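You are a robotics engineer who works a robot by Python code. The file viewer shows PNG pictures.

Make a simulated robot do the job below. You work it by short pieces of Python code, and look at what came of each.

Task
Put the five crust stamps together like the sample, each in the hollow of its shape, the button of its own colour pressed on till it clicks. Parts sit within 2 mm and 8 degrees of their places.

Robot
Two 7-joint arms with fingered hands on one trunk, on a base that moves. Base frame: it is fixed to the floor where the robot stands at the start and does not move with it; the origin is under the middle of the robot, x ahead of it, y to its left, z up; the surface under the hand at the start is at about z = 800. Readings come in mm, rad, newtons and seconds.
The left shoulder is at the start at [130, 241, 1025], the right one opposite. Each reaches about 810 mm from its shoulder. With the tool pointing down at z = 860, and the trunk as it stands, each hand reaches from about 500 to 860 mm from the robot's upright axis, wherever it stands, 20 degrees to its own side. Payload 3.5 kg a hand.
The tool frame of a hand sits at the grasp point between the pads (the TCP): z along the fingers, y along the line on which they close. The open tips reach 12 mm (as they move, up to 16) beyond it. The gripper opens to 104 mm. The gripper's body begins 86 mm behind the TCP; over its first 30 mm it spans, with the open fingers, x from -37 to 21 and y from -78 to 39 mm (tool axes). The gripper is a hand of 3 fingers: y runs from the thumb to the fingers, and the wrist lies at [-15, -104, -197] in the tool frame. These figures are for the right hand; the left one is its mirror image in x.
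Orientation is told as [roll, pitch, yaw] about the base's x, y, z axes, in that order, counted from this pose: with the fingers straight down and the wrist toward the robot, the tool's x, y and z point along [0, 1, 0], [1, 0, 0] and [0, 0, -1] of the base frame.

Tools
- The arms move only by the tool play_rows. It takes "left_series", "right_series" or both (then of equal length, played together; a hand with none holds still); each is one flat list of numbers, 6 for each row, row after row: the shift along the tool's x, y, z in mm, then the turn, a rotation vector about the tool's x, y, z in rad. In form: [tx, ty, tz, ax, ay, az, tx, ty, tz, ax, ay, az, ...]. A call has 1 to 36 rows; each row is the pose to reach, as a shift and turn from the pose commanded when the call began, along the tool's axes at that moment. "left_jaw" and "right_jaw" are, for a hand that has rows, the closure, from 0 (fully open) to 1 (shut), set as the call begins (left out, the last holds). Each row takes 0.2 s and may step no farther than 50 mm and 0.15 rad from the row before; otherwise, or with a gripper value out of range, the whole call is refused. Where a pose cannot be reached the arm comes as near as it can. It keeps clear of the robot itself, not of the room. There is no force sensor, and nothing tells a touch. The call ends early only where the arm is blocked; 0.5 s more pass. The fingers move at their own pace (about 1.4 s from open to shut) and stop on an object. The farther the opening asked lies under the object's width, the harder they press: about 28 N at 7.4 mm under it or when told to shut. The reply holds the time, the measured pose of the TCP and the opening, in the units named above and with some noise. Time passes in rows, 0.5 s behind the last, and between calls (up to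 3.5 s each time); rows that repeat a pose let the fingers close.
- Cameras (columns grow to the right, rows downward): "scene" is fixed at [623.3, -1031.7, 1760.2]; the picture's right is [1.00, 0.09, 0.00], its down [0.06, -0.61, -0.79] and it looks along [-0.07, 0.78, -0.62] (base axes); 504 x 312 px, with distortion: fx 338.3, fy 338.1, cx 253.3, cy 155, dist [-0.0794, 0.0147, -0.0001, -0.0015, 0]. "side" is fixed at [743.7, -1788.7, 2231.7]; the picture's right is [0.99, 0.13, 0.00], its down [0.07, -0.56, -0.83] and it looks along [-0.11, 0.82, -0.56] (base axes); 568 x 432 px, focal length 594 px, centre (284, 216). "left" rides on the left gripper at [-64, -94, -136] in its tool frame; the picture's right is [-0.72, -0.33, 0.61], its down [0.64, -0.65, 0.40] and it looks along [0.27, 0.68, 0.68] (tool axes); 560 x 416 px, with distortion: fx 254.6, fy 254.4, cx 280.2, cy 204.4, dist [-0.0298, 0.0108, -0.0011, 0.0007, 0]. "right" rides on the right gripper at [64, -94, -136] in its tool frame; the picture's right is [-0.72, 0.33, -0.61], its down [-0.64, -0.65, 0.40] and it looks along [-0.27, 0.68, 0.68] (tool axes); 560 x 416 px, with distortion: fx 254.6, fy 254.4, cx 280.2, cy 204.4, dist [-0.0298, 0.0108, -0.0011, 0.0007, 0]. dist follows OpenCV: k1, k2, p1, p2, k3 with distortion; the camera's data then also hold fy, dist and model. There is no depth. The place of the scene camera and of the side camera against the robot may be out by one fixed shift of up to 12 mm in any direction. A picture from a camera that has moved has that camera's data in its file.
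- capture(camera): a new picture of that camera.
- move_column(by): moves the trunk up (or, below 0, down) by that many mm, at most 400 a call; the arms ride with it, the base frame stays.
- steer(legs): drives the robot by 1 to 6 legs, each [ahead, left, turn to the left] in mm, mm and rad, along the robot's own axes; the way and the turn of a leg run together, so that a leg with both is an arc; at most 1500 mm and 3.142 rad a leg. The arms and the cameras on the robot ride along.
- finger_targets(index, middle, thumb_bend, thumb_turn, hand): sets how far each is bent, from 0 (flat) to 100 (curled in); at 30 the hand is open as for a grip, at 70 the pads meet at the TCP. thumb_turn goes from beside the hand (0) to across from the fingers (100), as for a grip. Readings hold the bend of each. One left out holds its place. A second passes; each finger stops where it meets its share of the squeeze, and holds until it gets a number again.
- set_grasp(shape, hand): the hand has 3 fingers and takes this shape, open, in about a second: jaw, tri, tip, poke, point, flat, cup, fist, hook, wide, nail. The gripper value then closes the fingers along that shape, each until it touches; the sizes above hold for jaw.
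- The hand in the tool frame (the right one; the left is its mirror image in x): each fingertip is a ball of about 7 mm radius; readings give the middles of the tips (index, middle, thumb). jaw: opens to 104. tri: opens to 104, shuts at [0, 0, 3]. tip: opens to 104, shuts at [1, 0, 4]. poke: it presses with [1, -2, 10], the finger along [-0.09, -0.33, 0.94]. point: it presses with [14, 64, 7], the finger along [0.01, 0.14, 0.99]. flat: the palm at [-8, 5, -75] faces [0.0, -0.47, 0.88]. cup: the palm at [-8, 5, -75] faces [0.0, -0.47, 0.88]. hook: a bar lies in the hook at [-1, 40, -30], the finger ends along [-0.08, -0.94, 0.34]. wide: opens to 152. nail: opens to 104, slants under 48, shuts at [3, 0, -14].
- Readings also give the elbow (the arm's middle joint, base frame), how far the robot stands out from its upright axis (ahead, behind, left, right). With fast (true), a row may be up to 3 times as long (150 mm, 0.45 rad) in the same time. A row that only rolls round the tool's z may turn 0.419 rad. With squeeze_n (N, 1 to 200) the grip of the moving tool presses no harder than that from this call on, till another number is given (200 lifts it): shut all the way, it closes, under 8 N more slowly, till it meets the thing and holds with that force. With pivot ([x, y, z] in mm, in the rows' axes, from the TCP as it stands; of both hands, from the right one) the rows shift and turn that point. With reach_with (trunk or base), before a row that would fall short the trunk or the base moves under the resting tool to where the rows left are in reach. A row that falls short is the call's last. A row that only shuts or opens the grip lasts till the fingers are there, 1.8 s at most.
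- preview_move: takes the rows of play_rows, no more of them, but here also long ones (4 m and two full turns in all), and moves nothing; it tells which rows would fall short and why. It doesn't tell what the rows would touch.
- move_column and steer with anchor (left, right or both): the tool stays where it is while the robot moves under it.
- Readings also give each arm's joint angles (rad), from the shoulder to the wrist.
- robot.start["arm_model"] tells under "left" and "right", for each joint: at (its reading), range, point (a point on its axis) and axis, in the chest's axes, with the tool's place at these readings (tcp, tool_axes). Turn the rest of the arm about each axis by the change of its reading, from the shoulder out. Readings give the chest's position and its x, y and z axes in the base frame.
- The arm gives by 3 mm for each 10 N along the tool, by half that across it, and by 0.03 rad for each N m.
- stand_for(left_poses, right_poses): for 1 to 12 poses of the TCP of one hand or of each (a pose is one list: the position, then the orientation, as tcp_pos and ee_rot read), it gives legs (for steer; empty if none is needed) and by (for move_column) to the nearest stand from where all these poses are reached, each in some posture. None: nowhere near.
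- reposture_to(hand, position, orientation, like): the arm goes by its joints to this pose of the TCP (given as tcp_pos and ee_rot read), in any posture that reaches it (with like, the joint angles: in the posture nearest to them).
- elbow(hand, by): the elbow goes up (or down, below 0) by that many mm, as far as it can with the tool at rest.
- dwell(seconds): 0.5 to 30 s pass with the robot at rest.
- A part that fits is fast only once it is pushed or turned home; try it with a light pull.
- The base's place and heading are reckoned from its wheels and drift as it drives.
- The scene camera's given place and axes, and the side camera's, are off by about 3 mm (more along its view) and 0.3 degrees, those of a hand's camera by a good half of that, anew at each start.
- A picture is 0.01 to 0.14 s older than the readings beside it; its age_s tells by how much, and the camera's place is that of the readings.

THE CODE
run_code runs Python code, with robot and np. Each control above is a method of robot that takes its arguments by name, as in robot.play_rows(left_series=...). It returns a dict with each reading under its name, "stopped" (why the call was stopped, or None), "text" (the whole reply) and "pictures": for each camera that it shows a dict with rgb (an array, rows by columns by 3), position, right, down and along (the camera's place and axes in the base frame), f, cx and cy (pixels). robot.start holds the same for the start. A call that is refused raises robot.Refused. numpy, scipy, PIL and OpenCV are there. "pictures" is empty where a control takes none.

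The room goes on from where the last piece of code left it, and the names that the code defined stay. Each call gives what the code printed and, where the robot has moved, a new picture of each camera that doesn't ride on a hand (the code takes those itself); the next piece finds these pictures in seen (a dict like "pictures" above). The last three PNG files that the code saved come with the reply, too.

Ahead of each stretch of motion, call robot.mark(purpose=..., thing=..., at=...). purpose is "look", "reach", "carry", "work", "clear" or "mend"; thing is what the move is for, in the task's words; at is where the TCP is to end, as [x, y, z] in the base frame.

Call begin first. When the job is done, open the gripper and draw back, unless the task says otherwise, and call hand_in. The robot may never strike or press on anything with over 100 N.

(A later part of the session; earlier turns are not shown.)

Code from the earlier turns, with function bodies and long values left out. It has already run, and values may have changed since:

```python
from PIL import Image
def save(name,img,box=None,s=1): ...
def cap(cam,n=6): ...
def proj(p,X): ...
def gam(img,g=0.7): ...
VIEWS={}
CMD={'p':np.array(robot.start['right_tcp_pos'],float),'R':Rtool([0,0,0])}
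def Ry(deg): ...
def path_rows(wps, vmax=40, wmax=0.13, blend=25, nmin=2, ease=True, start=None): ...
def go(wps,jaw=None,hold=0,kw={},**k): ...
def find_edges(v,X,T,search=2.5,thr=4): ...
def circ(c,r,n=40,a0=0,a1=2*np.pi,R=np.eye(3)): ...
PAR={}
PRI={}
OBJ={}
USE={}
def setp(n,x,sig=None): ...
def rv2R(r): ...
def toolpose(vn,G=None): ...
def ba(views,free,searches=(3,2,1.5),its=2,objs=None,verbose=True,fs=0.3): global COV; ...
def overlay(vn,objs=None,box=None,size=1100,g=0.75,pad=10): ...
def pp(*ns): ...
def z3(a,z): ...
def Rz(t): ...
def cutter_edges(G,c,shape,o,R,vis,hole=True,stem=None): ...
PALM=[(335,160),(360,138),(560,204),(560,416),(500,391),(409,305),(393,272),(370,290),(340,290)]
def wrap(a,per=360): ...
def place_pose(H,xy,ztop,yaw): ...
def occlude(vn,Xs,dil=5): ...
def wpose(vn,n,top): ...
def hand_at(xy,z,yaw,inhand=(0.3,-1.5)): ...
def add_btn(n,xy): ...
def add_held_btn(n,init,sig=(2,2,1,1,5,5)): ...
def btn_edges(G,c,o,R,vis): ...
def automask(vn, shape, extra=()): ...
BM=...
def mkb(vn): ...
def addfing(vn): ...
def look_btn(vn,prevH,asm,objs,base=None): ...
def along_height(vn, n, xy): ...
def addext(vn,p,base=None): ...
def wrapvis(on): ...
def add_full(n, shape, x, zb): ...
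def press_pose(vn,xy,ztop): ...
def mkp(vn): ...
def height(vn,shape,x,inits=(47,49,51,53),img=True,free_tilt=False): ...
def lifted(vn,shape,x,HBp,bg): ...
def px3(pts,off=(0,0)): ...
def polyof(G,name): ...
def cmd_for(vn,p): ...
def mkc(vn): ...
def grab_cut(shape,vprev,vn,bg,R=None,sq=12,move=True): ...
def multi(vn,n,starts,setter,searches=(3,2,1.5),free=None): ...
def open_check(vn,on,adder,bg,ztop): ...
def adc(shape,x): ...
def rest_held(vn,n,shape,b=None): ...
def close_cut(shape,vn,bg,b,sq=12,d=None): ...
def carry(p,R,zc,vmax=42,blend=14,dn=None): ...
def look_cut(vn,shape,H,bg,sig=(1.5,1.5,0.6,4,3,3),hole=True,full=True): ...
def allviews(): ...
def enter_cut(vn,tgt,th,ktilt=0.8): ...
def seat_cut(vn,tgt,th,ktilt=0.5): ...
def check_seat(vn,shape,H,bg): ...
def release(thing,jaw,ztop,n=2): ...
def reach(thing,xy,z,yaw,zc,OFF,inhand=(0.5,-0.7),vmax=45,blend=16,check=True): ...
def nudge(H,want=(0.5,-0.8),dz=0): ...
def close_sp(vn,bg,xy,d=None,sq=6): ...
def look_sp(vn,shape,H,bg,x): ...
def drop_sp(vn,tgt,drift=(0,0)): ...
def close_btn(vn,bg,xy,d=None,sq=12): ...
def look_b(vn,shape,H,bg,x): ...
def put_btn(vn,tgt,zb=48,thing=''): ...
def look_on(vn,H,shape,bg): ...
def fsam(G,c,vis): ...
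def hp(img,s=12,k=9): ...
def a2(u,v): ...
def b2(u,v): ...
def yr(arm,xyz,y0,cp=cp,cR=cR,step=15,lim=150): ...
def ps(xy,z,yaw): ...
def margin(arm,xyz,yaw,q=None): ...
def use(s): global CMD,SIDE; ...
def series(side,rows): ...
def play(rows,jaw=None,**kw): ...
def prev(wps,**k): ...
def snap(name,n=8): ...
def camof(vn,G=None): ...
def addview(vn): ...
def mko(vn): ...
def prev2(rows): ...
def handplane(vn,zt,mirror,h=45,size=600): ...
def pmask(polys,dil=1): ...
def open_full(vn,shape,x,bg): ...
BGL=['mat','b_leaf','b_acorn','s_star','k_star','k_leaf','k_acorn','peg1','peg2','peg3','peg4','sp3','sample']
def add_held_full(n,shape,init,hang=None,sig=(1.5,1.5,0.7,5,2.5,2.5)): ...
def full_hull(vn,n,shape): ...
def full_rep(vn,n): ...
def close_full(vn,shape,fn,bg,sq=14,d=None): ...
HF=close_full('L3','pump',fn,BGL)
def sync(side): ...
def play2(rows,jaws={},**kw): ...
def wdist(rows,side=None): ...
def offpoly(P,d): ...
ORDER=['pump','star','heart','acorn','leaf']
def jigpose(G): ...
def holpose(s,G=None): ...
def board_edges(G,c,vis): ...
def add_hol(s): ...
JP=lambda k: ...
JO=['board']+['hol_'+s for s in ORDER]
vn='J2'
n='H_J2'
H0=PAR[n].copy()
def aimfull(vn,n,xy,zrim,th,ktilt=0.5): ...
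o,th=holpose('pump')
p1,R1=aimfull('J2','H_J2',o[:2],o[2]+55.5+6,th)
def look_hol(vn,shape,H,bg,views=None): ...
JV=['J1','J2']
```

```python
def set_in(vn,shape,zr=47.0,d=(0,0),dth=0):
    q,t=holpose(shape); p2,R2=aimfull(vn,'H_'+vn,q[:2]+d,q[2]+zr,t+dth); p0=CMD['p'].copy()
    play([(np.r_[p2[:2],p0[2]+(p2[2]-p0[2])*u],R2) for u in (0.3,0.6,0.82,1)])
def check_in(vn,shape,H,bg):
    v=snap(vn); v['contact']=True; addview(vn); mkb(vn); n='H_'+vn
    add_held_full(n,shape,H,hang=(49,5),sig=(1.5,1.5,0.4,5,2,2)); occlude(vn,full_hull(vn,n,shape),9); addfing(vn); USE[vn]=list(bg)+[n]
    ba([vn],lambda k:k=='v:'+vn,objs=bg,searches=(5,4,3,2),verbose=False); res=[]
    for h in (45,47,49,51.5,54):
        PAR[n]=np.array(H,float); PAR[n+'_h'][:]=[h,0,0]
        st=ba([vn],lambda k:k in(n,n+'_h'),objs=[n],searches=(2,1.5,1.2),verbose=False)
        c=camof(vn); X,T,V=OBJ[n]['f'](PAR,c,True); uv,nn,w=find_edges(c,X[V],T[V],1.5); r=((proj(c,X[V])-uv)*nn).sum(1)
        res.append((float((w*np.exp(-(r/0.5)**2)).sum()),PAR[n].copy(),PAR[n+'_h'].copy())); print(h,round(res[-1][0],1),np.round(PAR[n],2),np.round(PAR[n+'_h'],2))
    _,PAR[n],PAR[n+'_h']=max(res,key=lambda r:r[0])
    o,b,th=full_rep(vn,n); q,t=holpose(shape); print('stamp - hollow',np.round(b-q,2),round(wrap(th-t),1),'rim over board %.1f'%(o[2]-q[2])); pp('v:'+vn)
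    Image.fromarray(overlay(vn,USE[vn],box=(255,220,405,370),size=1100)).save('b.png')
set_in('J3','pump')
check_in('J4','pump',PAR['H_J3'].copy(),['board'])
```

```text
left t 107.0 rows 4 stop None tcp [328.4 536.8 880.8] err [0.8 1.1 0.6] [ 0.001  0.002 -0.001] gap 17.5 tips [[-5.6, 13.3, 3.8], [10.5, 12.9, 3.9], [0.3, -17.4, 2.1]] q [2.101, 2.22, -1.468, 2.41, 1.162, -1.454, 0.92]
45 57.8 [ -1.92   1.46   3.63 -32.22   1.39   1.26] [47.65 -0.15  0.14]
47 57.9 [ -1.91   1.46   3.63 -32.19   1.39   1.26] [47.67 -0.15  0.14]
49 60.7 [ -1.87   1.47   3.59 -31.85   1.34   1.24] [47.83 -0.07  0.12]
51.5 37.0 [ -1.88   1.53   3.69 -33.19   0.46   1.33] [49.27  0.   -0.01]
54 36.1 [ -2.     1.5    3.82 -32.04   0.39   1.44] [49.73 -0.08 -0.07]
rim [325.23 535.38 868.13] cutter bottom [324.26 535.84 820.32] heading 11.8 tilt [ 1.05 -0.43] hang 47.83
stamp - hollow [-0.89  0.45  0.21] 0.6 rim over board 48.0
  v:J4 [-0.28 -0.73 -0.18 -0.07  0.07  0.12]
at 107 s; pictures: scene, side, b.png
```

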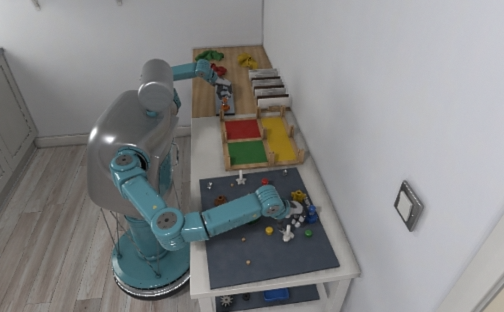

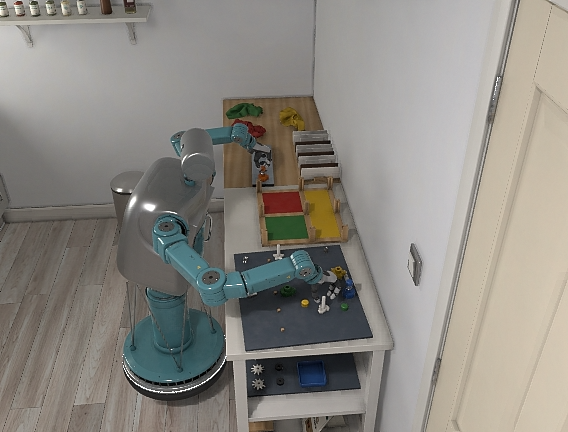

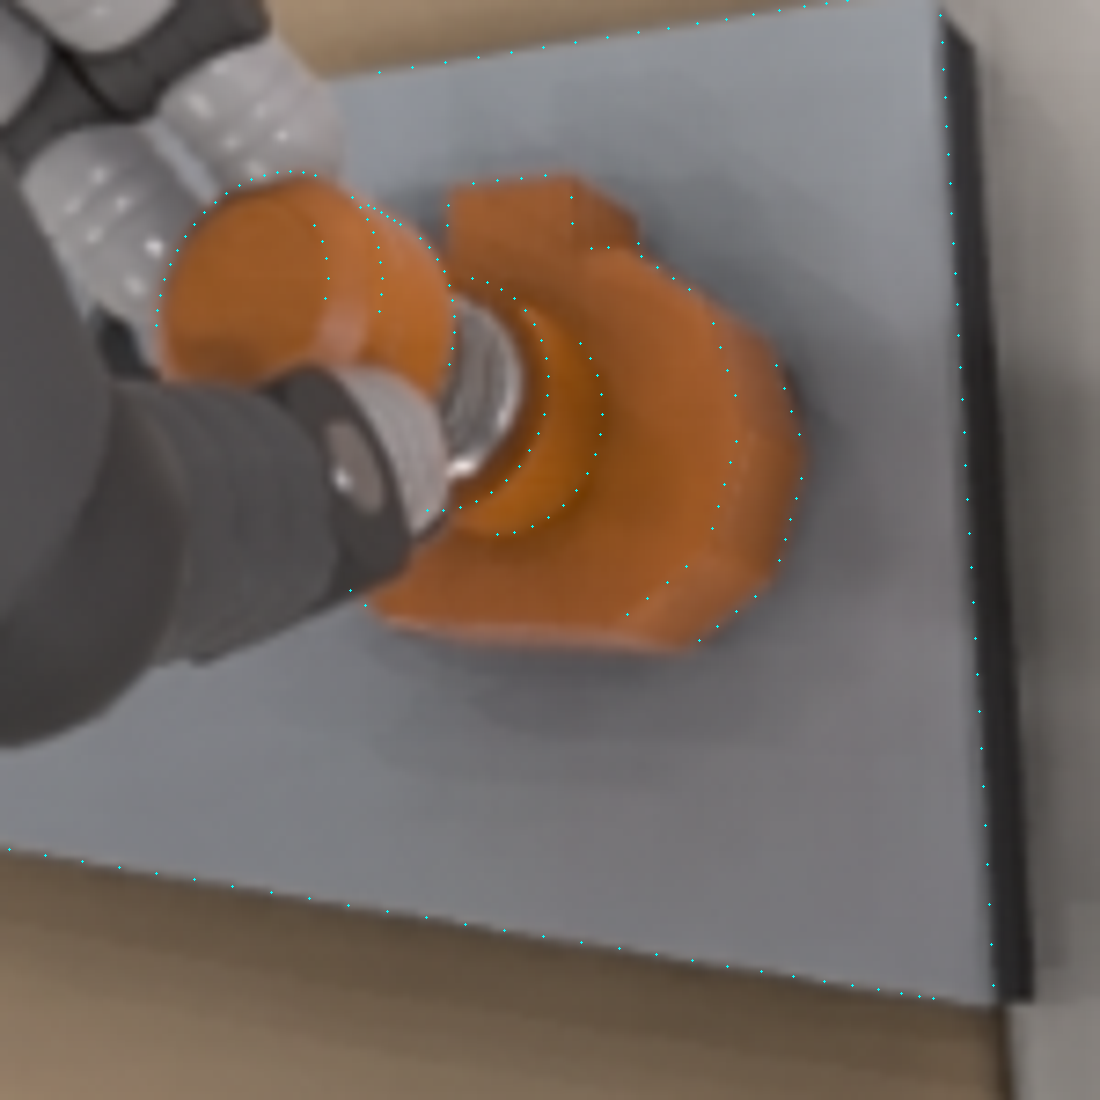

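```python
print(BGL, USE['L3'], USE['L2'] if 'L2' in USE else None)
print([k for k in PAR if k.startswith('f_')], [np.round(PAR[k],2) for k in PAR if k.startswith('f_')])
OFFL=np.array([2.0,1.0,0.3])
z0=PAR['z0'][0]
p,R=hand_at((579.6,-73.6),z0+64.7,0,(-2.0,0.3)); p=p-OFFL
a=CMD['p'].copy()
wp=[(np.r_[a[:2],985],CMD['R']),([440,340,985],Ry(25)),(np.r_[p[:2],950],R),(p,R)]
rows=path_rows(wp,vmax=45,blend=30); print(wdist(rows)); print(np.round([x[0] for x in rows]))
r=prev(wp,vmax=45,blend=30)
```

```text
['mat', 'b_leaf', 'b_acorn', 's_star', 'k_star', 'k_leaf', 'k_acorn', 'peg1', 'peg2', 'peg3', 'peg4', 'sp3', 'sample'] ['mat', 'b_leaf', 'b_acorn', 's_star', 'k_star', 'k_leaf', 'k_acorn', 'peg1', 'peg2', 'peg3', 'peg4', 'sp3', 'sample', 'H_L3'] ['mat', 'b_leaf', 'b_acorn', 's_star', 'k_star', 'k_leaf', 'k_acorn', 'peg1', 'peg2', 'peg3', 'peg4', 'sp3', 'sample', 'f_pump_L2']
['f_heart_16', 'f_heart_16_b', 'f_heart_h17', 'f_heart_h17_b', 'f_pump', 'f_pump_b', 'f_pump_L2', 'f_pump_L2_b'] [array([579.54, -73.33, 170.09]), array([-0.2 , -0.25, 52.09]), array([579.58, -73.16, 170.63]), array([-0.12, -0.11, 51.16]), array([509.07, -89.04, -52.75]), array([ 0.01, -0.24, 52.04]), array([509.08, -89.01, -53.19]), array([-0.14, -0.35, 51.94])]
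[267. 282. 293. 283. 272. 266. 265. 268. 271. 277. 288. 304. 324. 347. 372. 400. 430. 459. 468. 463. 461.]
[[328. 536. 904.]
 [328. 536. 947.]
 [333. 527. 980.]
 [351. 494. 985.]
 [373. 457. 985.]
 [394. 420. 985.]
 [415. 383. 985.]
 [436. 345. 985.]
 [452. 306. 982.]
 [465. 265. 979.]
 [479. 225. 975.]
 [492. 184. 972.]
 [506. 144. 968.]
 [520. 103. 965.]
 [533.  63. 962.]
 [547.  22. 958.]
 [561. -18. 955.]
 [574. -57. 950.]
 [580. -75. 924.]
 [580. -75. 892.]
 [580. -75. 877.]]
every row is in reach
at 107 s; pictures: scene, side
```

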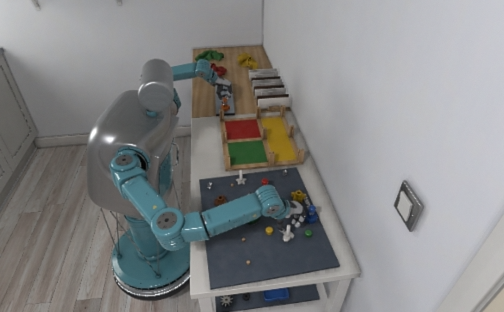

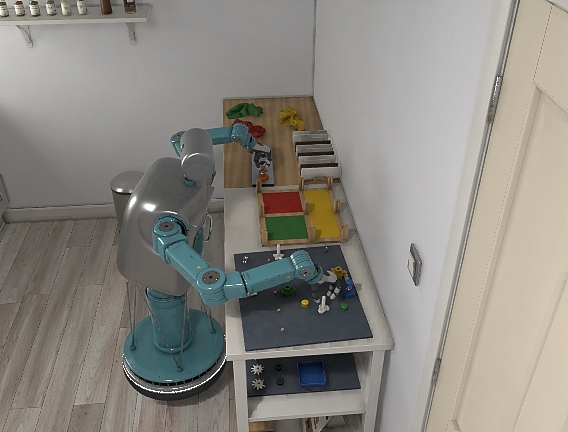

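```python
release('pumpkin stamp',0.6,965)
robot.mark(purpose='reach',thing='heart stamp',at=[float(x) for x in p+OFFL])
wp=[(np.r_[a[:2],962],CMD['R']),([445,340,968],Ry(25)),(np.r_[p[:2],940],R),(p,R)]
rows=path_rows(wp,vmax=45,blend=26); assert wdist(rows).min()>250
go(wp,vmax=45,blend=26)
fn,H=open_full('L4','heart',[579.58,-73.2,170.4],BGL)
save('a.png',gam(VIEWS['L4']['rgb'],0.8),None,2.2)
```

```text
left t 108.5 rows 2 stop None tcp [328.4 536.8 881. ] err [0.8 1.1 0.8] [ 0.001  0.002 -0.001] gap 43.0 tips [[-5.8, 28.1, 3.3], [10.7, 27.5, 3.8], [0.0, -29.9, 3.1]] q [2.101, 2.22, -1.466, 2.41, 1.162, -1.454, 0.92]
left t 113.0 rows 20 stop None tcp [579.  -74.7 875.5] err [-0.6  0.2 -1.2] [-0.004  0.004  0.003] gap 43.3 tips [[-5.8, 28.1, 3.3], [10.7, 27.5, 3.8], [0.0, -29.9, 3.1]] q [2.026, 0.016, -1.571, 1.522, 1.072, -1.538, 1.518]
58.9 (144, 0.41355338794844376) [579.17 -75.   170.55]
58.3 (142, 0.4017861186649082) [579.1  -74.92 170.55]
57.6 (149, 0.4400712508102553) [579.19 -75.12 170.46]
L4 mat:26/0.07 b_leaf:47/0.29 k_star:82/0.13 k_leaf:82/0.20 k_acorn:79/0.27 peg2:20/0.13 sp3:71/0.49 sample:170/0.19 f_heart_L4:151/0.22
  f_heart_L4 [579.37 -74.72 170.5 ] +-[0.15 0.13 0.5 ]
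  f_heart_L4_b [ 0.25 -0.41 50.64] +-[0.31 0.21 0.46]
L4 fit [579.91 -74.34 876.66] | cam [-2.1 -0.   0.5  2.4 -0.4  1.6] | read [-0.9 -0.4 -1.2  1.5  0.8  2.8] | cmd [-0.3 -0.6  0.   5.5 -3.2 -0.2]
button top in hand [-0.29 -0.79  2.21]
at 113 s; pictures: scene, side, b.png, a.png
```

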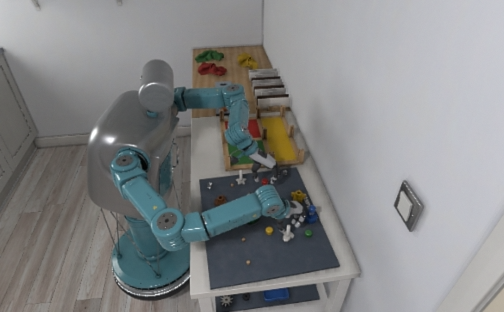

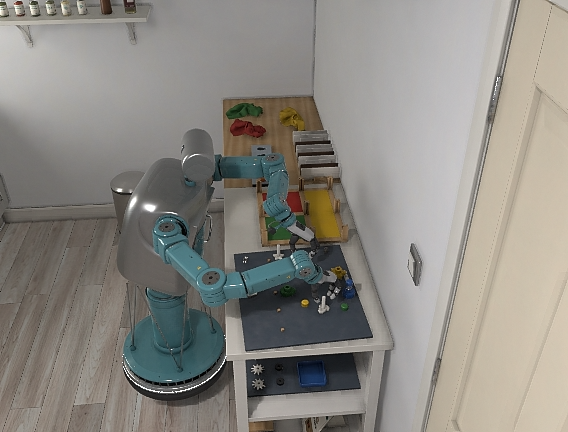

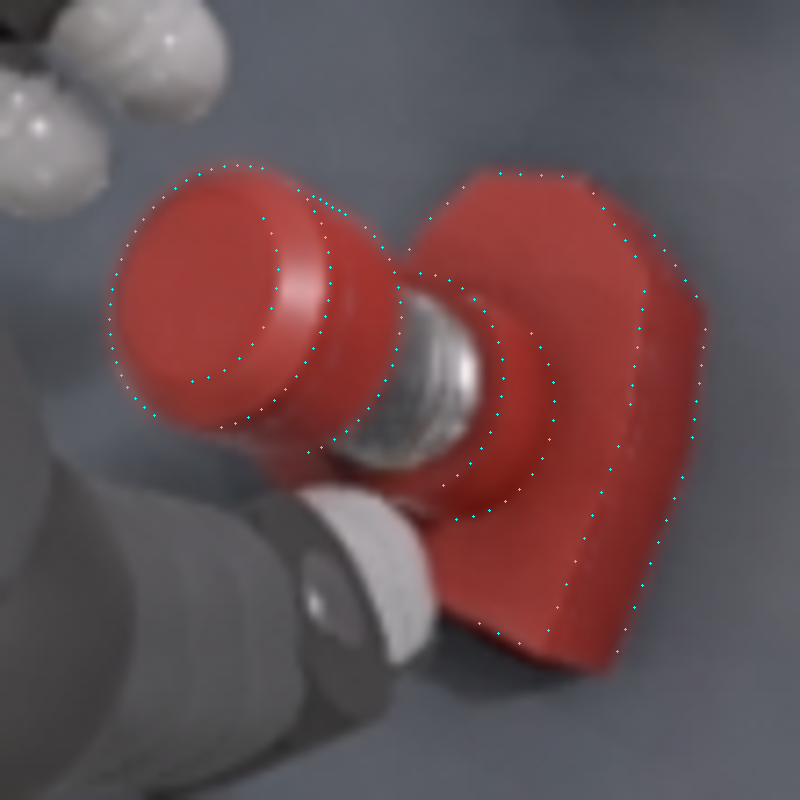

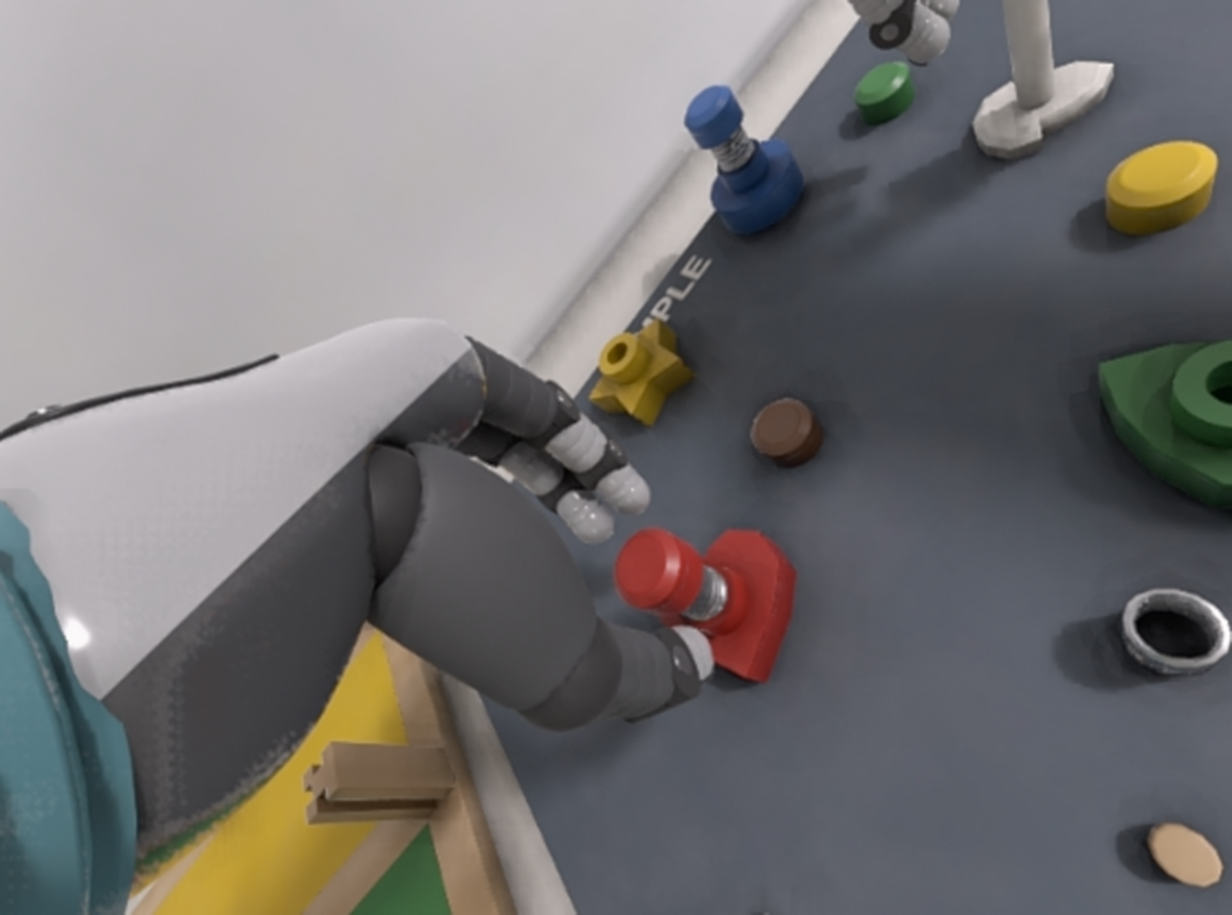

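```python
HF=close_full('L5','heart',fn,BGL,sq=14,d=nudge(H,(-1.8,0.3)))
print(holpose('heart'))
```

```text
left t 113.4 rows 1 stop None tcp [581.2 -75.2 876.9] err [0.1 0.8 0.2] [-0.004  0.004  0.003] gap 43.3 tips [[-5.8, 28.1, 3.3], [10.7, 27.5, 3.8], [0.0, -29.9, 3.1]] q [2.026, 0.012, -1.571, 1.513, 1.072, -1.536, 1.515]
left t 114.9 rows 1 stop None tcp [581.  -75.3 876.9] err [-0.1  0.7  0.2] [-0.004  0.004  0.003] gap 21.7 tips [[-4.9, 15.0, 4.4], [11.4, 12.0, 3.9], [-0.8, -23.3, 3.1]] q [2.026, 0.012, -1.571, 1.515, 1.072, -1.536, 1.515]
65.2 (122, 0.21080079112347483) [ -5.85  -0.49   3.4  170.04   0.88  -1.98]
38.5 (90, 0.2999090562101515) [ -1.64   0.95   3.63 170.52  -0.46   2.23]
24.2 (49, 0.2399462392243906) [ -2.8    3.97   3.51 174.12  -1.01  -0.82]
L5 H_L5:121/0.18
  H_L5 [ -5.9   -0.48   3.38 170.1    0.76  -1.84] +-[0.25 0.16 0.27 0.55 0.34 0.41]
rim [575.82 -75.32 864.15] cutter bottom [577.43 -74.84 812.26] heading 170.1 tilt [-1.6  -0.42] hang 51.91
(array([296.79683235, 680.95467512, 820.10697484]), np.float64(191.18253715035644))
at 115 s; pictures: scene, side, b.png
```

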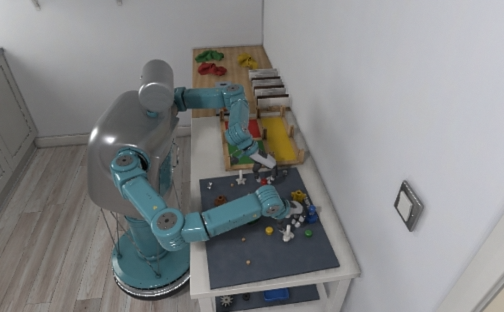

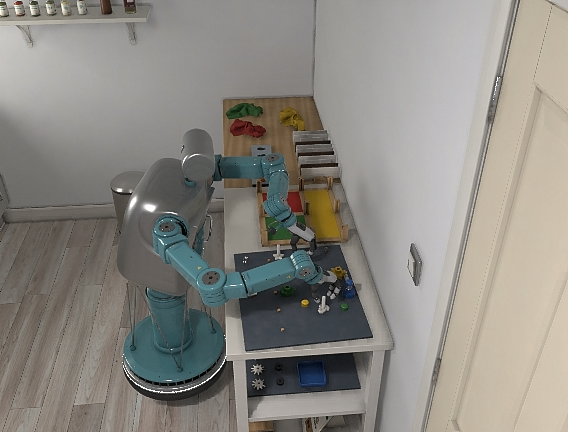

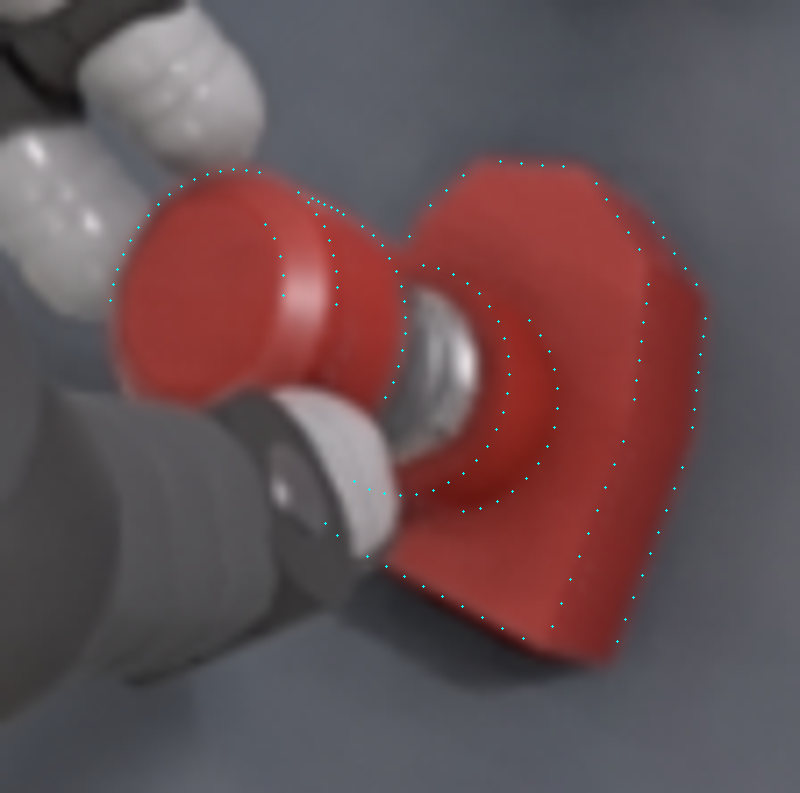

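```python
r=robot.capture(camera='left'); print(r['text'])
v=cap('left',6); save('a.png',gam(v['rgb'],0.8),(235,190,395,330),7)
save('c.png',gam(VIEWS['L3']['rgb'],0.8),(235,190,395,330),7)
```

```text
taken
at 115 s; pictures: a.png, c.png
```

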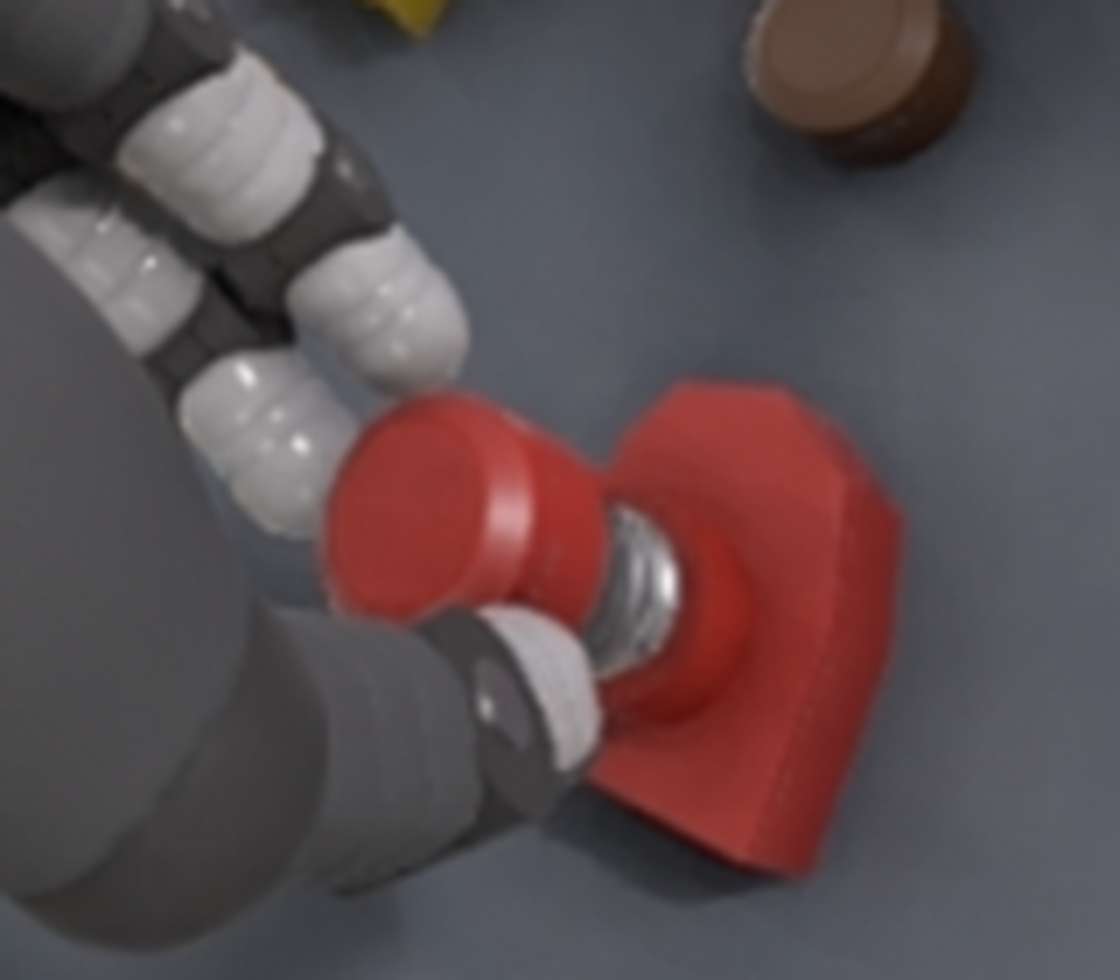

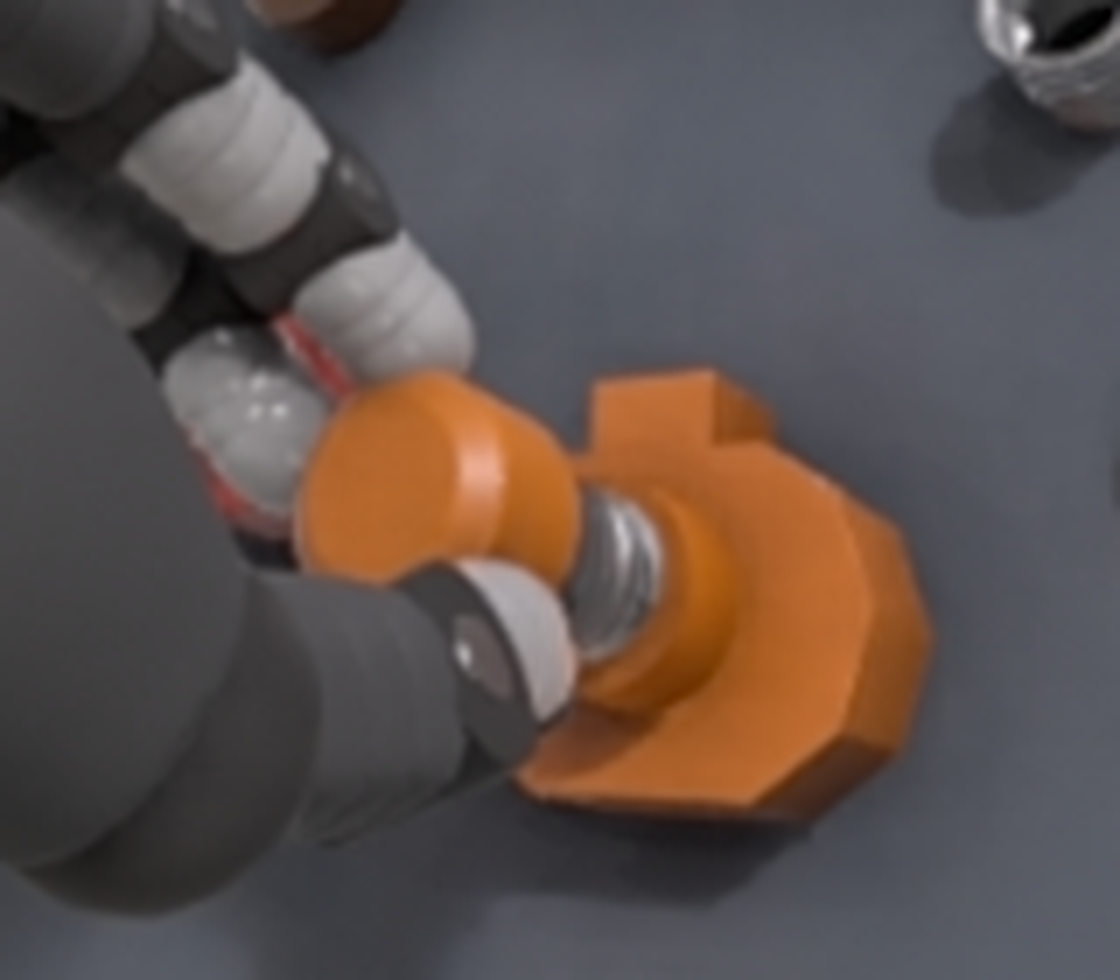

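```python
q,t=holpose('heart')
robot.mark(purpose='carry',thing='heart stamp',at=[float(q[0]),float(q[1]),880.])
a=CMD['p'].copy()
play([(a+[0,0,3],CMD['R']),(a+[0,0,10],CMD['R'])],jaw=1.0,squeeze_n=16)
vn='L6'; v=snap(vn); addview(vn); mkb(vn); addfing(vn); n='H_'+vn; USE[vn]=BGL+[n]
add_held_full(n,'heart',HF,hang=(55,2),sig=(3,3,1,6,3,3))
ba([vn],lambda k:k=='v:'+vn,objs=BGL,searches=(4,3,2,1.5),verbose=False)
multi(vn,n,[HF+[dx,dy,0,0,0,0] for dx,dy in((0,0),(2,0),(4,0),(2,1.5),(4,1.5),(0,1.5))],lambda s: PAR.__setitem__(n,np.array(s,float)))
ba([vn],lambda k:k in(n,n+'_h'),objs=[n],searches=(1.5,1.5)); pp(n); full_rep(vn,n)
Image.fromarray(overlay(vn,[n],size=800,pad=14)).save('b.png')
```

```text
left t 116.0 rows 2 stop None tcp [580.3 -76.  886.7] err [-0.8 -0.   0. ] [-0.004  0.004  0.003] gap 17.5 tips [[-6.4, 13.0, 3.9], [10.9, 10.5, 3.6], [0.0, -20.1, 3.6]] q [2.04, 0.012, -1.555, 1.508, 1.086, -1.548, 1.501]
71.8 (133, 0.28965932631463337) [ -3.02   0.56   2.25 169.12  -0.32   0.35]
71.7 (133, 0.26266491890171506) [ -3.05   0.4    2.33 168.96  -0.22   0.35]
71.6 (133, 0.2663540297885172) [ -3.     0.5    2.27 169.33  -0.22   0.35]
L6 H_L6:132/0.21
  H_L6 [ -3.3    0.33   2.59 168.85  -0.    -0.2 ] +-[0.41 0.24 0.53 0.52 0.35 0.43]
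rim [577.6  -74.68 873.19] cutter bottom [577.5  -74.96 817.24] heading 168.8 tilt [0.06 0.3 ] hang 55.95
at 116 s; pictures: scene, side, b.png
```

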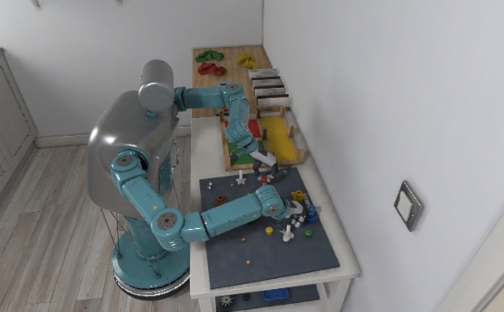

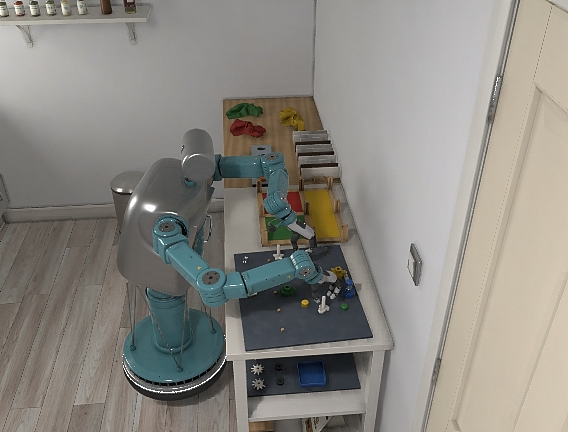

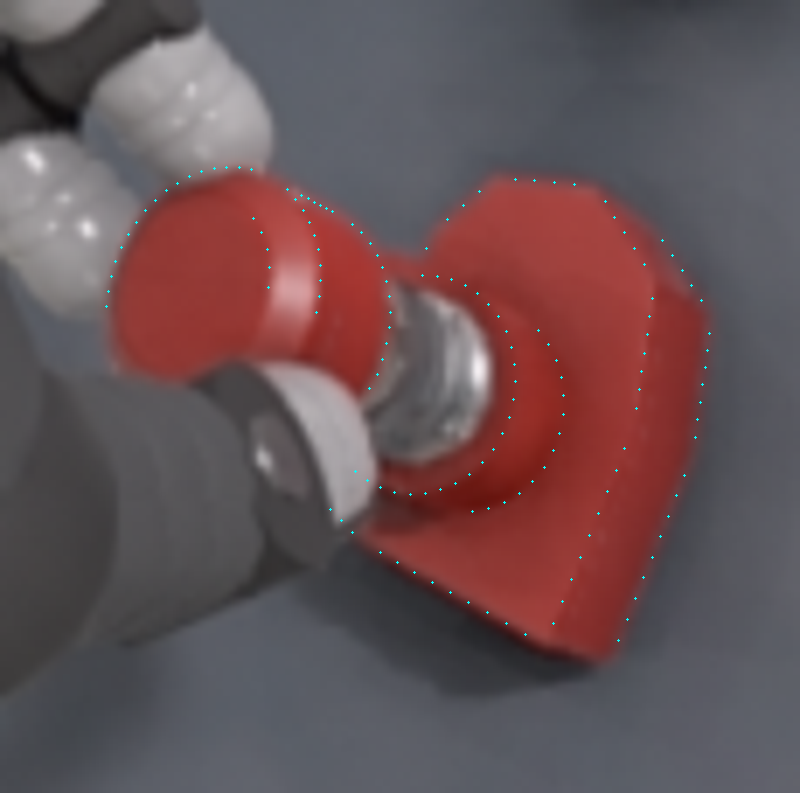

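```python
HF=PAR['H_L6'].copy()
def to_hollow(shape,HF,h=48,via=(455,340),zc=986,yvia=None,run=True):
    q,t=holpose(shape); yaw=wrap(t-HF[3]); y0=np.degrees(np.arctan2(CMD['R'][1,1],CMD['R'][0,1]))
    p,R=place_pose(HF,q[:2],q[2]+h+55.5+16,yaw); p=p-[1,0.3,0]; a=CMD['p'].copy()
    wp=[(np.r_[a[:2],zc-10],CMD['R']),([*via,zc],Ry(y0+(yaw-y0)*0.55 if yvia is None else yvia)),(np.r_[p[:2],zc],R),(p,R)]
    rows=path_rows(wp,vmax=44,blend=26); print('yaw',round(yaw,1),wdist(rows)); r=prev(wp,vmax=44,blend=26)
    if not run: print(np.round([x[0] for x in rows])); return
    assert 'every row' in r['text'] and wdist(rows).min()>250
    go(wp,vmax=44,blend=26)
to_hollow('heart',HF)
vn='J5'; v=snap(vn); addview(vn); save('a.png',gam(v['rgb'],0.8),None,2.2)
```

```text
yaw 22.3 [467. 476. 469. 439. 409. 381. 356. 334. 315. 300. 290. 285. 285. 287. 294. 306. 322. 343. 366. 392. 421. 442. 438. 434.]
every row is in reach
left t 121.2 rows 24 stop None tcp [298.1 682.4 935.4] err [-0.9  0.8 -1.6] [ 0.003  0.002 -0.001] gap 17.6 tips [[-5.5, 12.4, 3.0], [10.9, 10.5, 3.6], [0.3, -19.7, 3.8]] q [2.262, 2.108, -1.332, 1.662, 1.478, -1.506, -0.113]
at 121 s; pictures: scene, side, a.png
```

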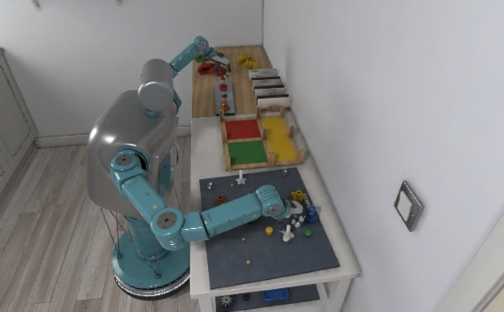

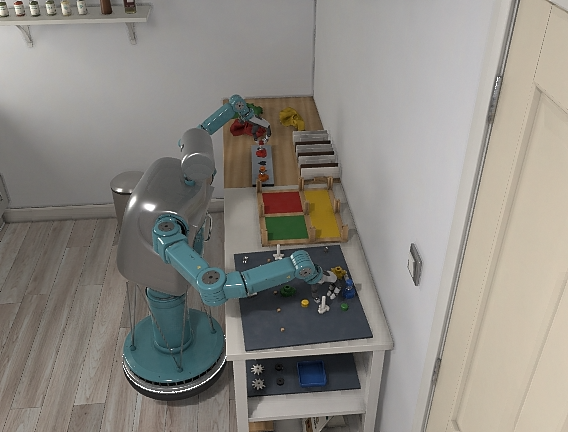

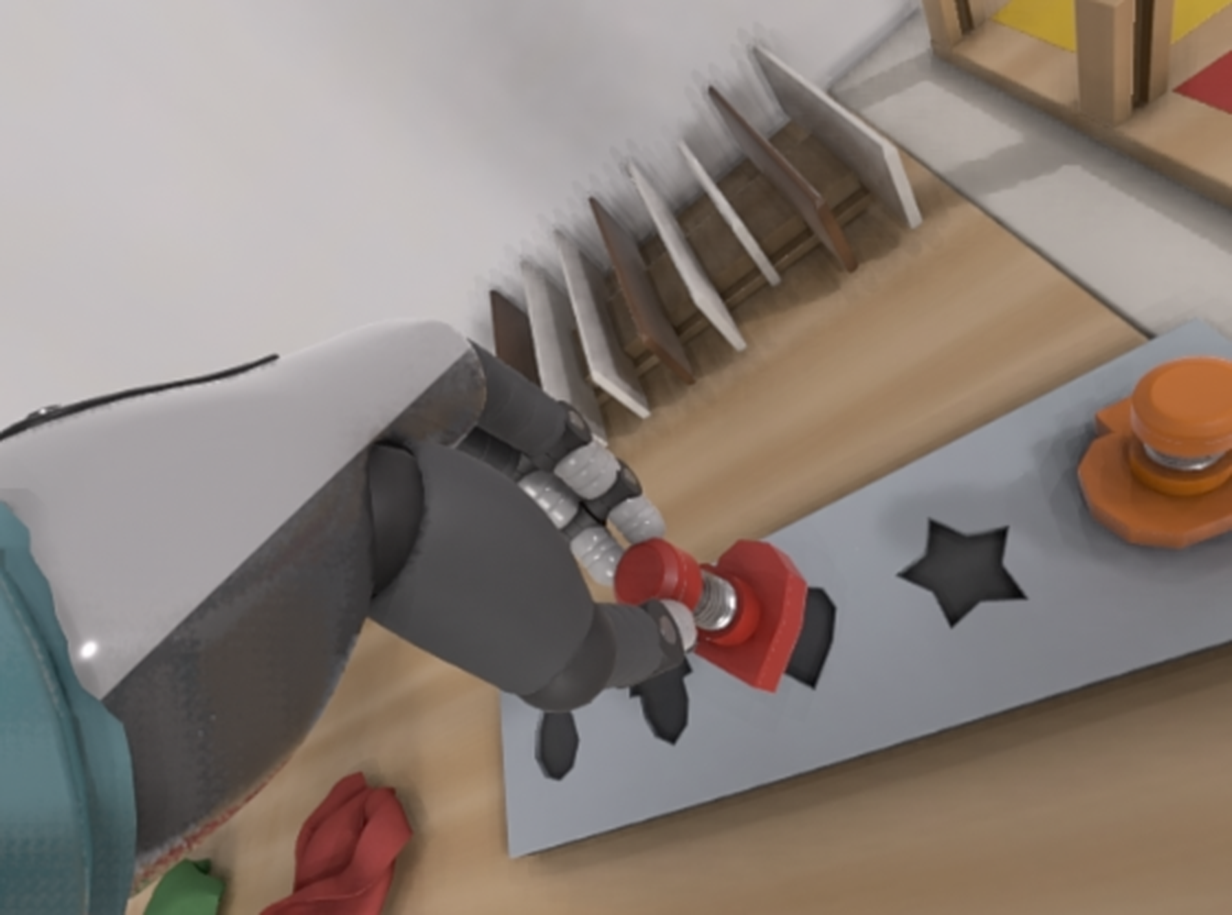

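```python
def add_seated(shape):
    n='in_'+shape; q,t=holpose(shape); setp(n,[0,0,0,47.8],[2,2,5,3]); 
    def f(G,c,vis):
        q,t=holpose(shape,G); a=G[n]; o=q+[a[0],a[1],0]; H=G['dcut'][0]
        A=cutter_edges(G,c,shape,o,Rz(t+a[2]),vis,hole=False,stem=[(10.5,H-1,a[3]),(14,a[3]-1,a[3]+16)])
        Bt=btn_edges(G,c,o+[0,0,a[3]],np.eye(3),vis)
        return np.r_[A[0],Bt[0]],np.r_[A[1],Bt[1]],np.r_[A[2],Bt[2]]
    OBJ[n]={'p':[n,'jig','jigd','ho_'+shape,'dcut','dbt','P_'+shape],'f':f}; wrapvis(n)
def seated_hull(shape):
    q,t=holpose(shape); p=polyof(PAR,'P_'+shape)
    return [q+np.r_[z3(p,0),z3(p,17)]@Rz(t).T,q+np.r_[circ([0,0,17],12.5)[0],circ([0,0,64],12.6)[0]]]
add_seated('pump'); SEATED=['pump']
def fit_hol(vn,shape,H,bg):
    v=VIEWS[vn]; mkb(vn); n='H_'+vn
    add_held_full(n,shape,H,sig=(2,2,0.4,6,3,3))
    def occ():
        occlude(vn,full_hull(vn,n,shape)+[h for s in SEATED for h in seated_hull(s)],7); addfing(vn)
        v['mask']=pmask([PALM,BM])|pmask([PALM,[(u,w+3) for u,w in BM]]); v['nomask']=['in_'+s for s in SEATED]
    occ(); USE[vn]=list(bg)+[n]
    ba([vn],lambda k:k=='v:'+vn,objs=bg,searches=(5,4,3,2),verbose=False)
    multi(vn,n,[np.array(H)+[dx,dy,0,0,0,0] for dx,dy in((0,0),(1.5,0),(-1.5,0),(0,1.5),(0,-1.5))],lambda s: PAR.__setitem__(n,np.array(s,float)),searches=(3,2,1.5))
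    ba([vn],lambda k:k in(n,n+'_h'),objs=[n],searches=(1.5,1.2)); pp(n,n+'_h'); occ()
    if vn not in JV: JV.append(vn)
    ba(JV,lambda k:JP(k) or k[:3]=='in_' or k[2:] in JV and k[:2]=='v:',objs=JO+['in_'+s for s in SEATED],searches=(2,1.5,1.5)); pp('jig','jigd','hold',*['ho_'+s for s in ORDER],*['in_'+s for s in SEATED],'v:'+vn)
    o,b,th=full_rep(vn,n); q,t=holpose(shape); print('hollow',np.round(q,2),round(t,1),'stamp - hollow',np.round(b-q,2),round(wrap(th-t),1))
    Image.fromarray(overlay(vn,USE[vn],box=(220,130,560,416),size=1300)).save('b.png')
fit_hol('J5','heart',HF,['board','hol_star','hol_heart','hol_acorn','hol_leaf','in_pump'])
```

```text
91.7 (142, 0.18790877277887172) [ -2.82   1.28   2.36 168.35  -1.55   0.6 ]
91.4 (140, 0.19341385931097796) [ -2.81   1.26   2.36 168.4   -1.52   0.61]
91.2 (142, 0.2276656396721648) [ -2.86   1.24   2.37 168.39  -1.47   0.58]
J5 H_J5:141/0.15
  H_J5 [ -2.79   1.29   2.39 168.51  -1.48   0.84] +-[0.27 0.17 0.32 0.49 0.34 0.34]
  H_J5_h [55.56 -0.22  0.04] +-[0.35 0.25 0.25]
J1 board:79/0.03 hol_pump:38/0.06 hol_star:31/0.06 hol_heart:22/0.08
J2 board:115/0.08 hol_pump:37/0.09
J3 board:109/0.07
J5 board:98/0.05 hol_star:56/0.07 hol_heart:28/0.04 hol_acorn:25/0.21 hol_leaf:24/0.08 in_pump:102/0.23
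  jig [325.08 536.11  11.07 818.94] +-[0.39 0.47 0.06 0.71]
  jigd [ 50.15  49.9  -41.68 339.1   74.26   4.15] +-[0.18 0.18 0.2  1.   0.23 0.35]
  hold [3.36] +-[0.06]
  ho_pump [-0.   -0.    0.21] +-[0.01 0.01 0.45]
  ho_star [ 0.18  0.3  -0.05] +-[0.14 0.26 0.22]
  ho_heart [  0.04   0.07 180.11] +-[0.19 0.31 0.45]
  ho_acorn [ -0.02  -0.14 179.87] +-[0.25 0.42 0.58]
  ho_leaf [ 0.07 -0.02 -0.06] +-[0.26 0.54 0.67]
  in_pump [-0.34 -0.02  0.52 47.14] +-[0.18 0.32 0.76 0.37]
  v:J5 [ 0.37 -0.31  0.22 -0.29 -0.04 -0.07] +-[0.44 0.53 0.44 0.31 0.34 0.22]
rim [295.1  681.39 922.44] cutter bottom [295.02 679.81 866.89] heading -169.3 tilt [0.32 1.62] hang 55.56
hollow [296.59 681.95 818.94] 191.2 stamp - hollow [-1.57 -2.14 47.96] -0.4
at 121 s; pictures: b.png
```

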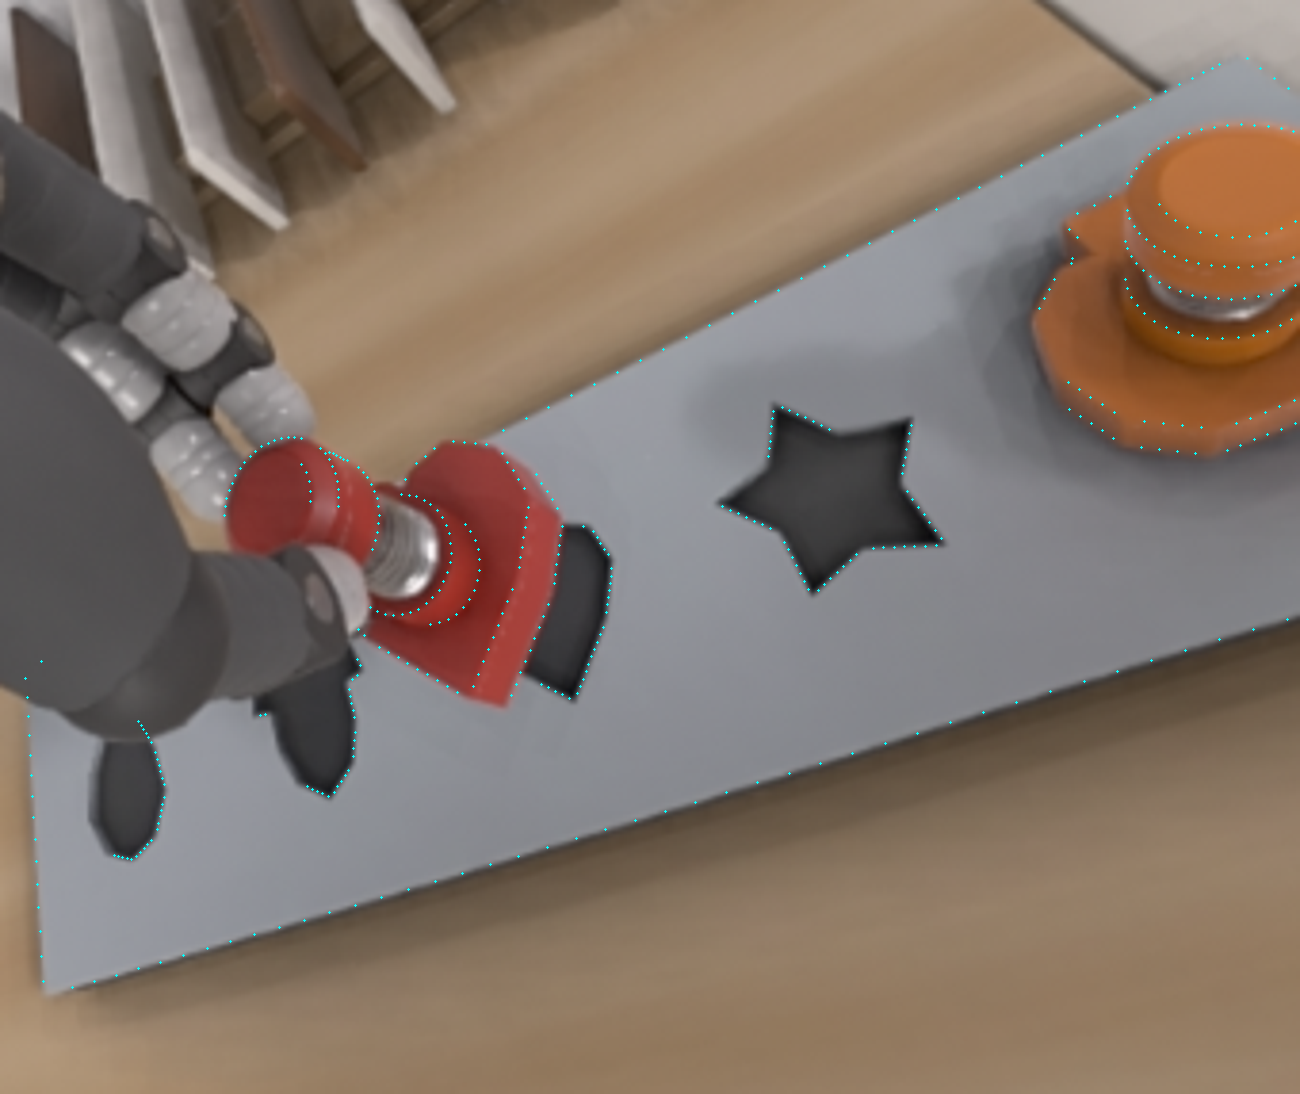

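```python
def hover(vn,shape,h=5):
    o,th=holpose(shape); p1,R1=aimfull(vn,'H_'+vn,o[:2],o[2]+55.5+h,th,0.7); go([(p1,R1)],vmax=25)
hover('J5','heart')
vn='J6'; v=snap(vn); addview(vn)
fit_hol('J6','heart',PAR['H_J5'].copy(),['board','hol_star','hol_acorn','hol_leaf','in_pump'])
```

```text
left t 122.7 rows 4 stop None tcp [299.4 682.3 893.7] err [-0.9 -0.1 -0.3] [-0.001 -0.    -0.002] gap 17.3 tips [[-5.5, 12.4, 3.0], [10.9, 10.5, 3.6], [0.3, -19.7, 3.8]] q [2.281, 2.18, -1.456, 1.724, 1.456, -1.382, -0.11]
77.4 (140, 0.23913048013625543) [ -2.96   1.25   2.28 168.4   -1.28   0.23]
77.4 (140, 0.23744745123602484) [ -2.99   1.23   2.29 168.43  -1.26   0.21]
77.2 (140, 0.24361975374548187) [ -2.96   1.26   2.28 168.34  -1.28   0.22]
J6 H_J6:136/0.19
  H_J6 [ -2.97   1.21   2.28 168.3   -1.     0.02] +-[0.29 0.18 0.33 0.54 0.34 0.36]
  H_J6_h [55.86 -0.    0.15] +-[0.37 0.26 0.26]
J1 board:79/0.03 hol_pump:38/0.06 hol_star:31/0.06 hol_heart:21/0.07
J2 board:115/0.08 hol_pump:37/0.09
J3 board:109/0.07
J5 board:98/0.05 hol_star:56/0.07 hol_heart:28/0.04 hol_acorn:26/0.19 hol_leaf:24/0.07 in_pump:102/0.22
J6 board:88/0.05 hol_star:49/0.08 hol_acorn:17/0.11 hol_leaf:28/0.09 in_pump:89/0.25
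  jig [325.04 536.18  11.06 818.98] +-[0.35 0.39 0.05 0.58]
  jigd [ 50.18  49.95 -41.69 339.25  74.31   4.15] +-[0.16 0.16 0.19 0.8  0.21 0.34]
  hold [3.35] +-[0.05]
  ho_pump [ 0.  -0.   0.2] +-[0.01 0.01 0.44]
  ho_star [ 0.16  0.31 -0.02] +-[0.13 0.24 0.16]
  ho_heart [  0.03   0.06 180.11] +-[0.19 0.3  0.45]
  ho_acorn [ -0.16  -0.1  179.61] +-[0.19 0.4  0.55]
  ho_leaf [ 0.04 -0.04 -0.09] +-[0.2  0.53 0.63]
  in_pump [-0.39 -0.02  0.43 47.37] +-[0.16 0.3  0.6  0.23]
  v:J6 [ 0.24 -0.12 -0.62 -0.26  0.05  0.16] +-[0.36 0.41 0.37 0.24 0.3  0.2 ]
rim [296.34 682.13 879.71] cutter bottom [296.87 682.02 823.85] heading -169.0 tilt [-0.51 -0.04] hang 55.86
hollow [296.56 682.11 818.98] 191.2 stamp - hollow [ 0.32 -0.09  4.87] -0.2
at 123 s; pictures: scene, side, b.png
```

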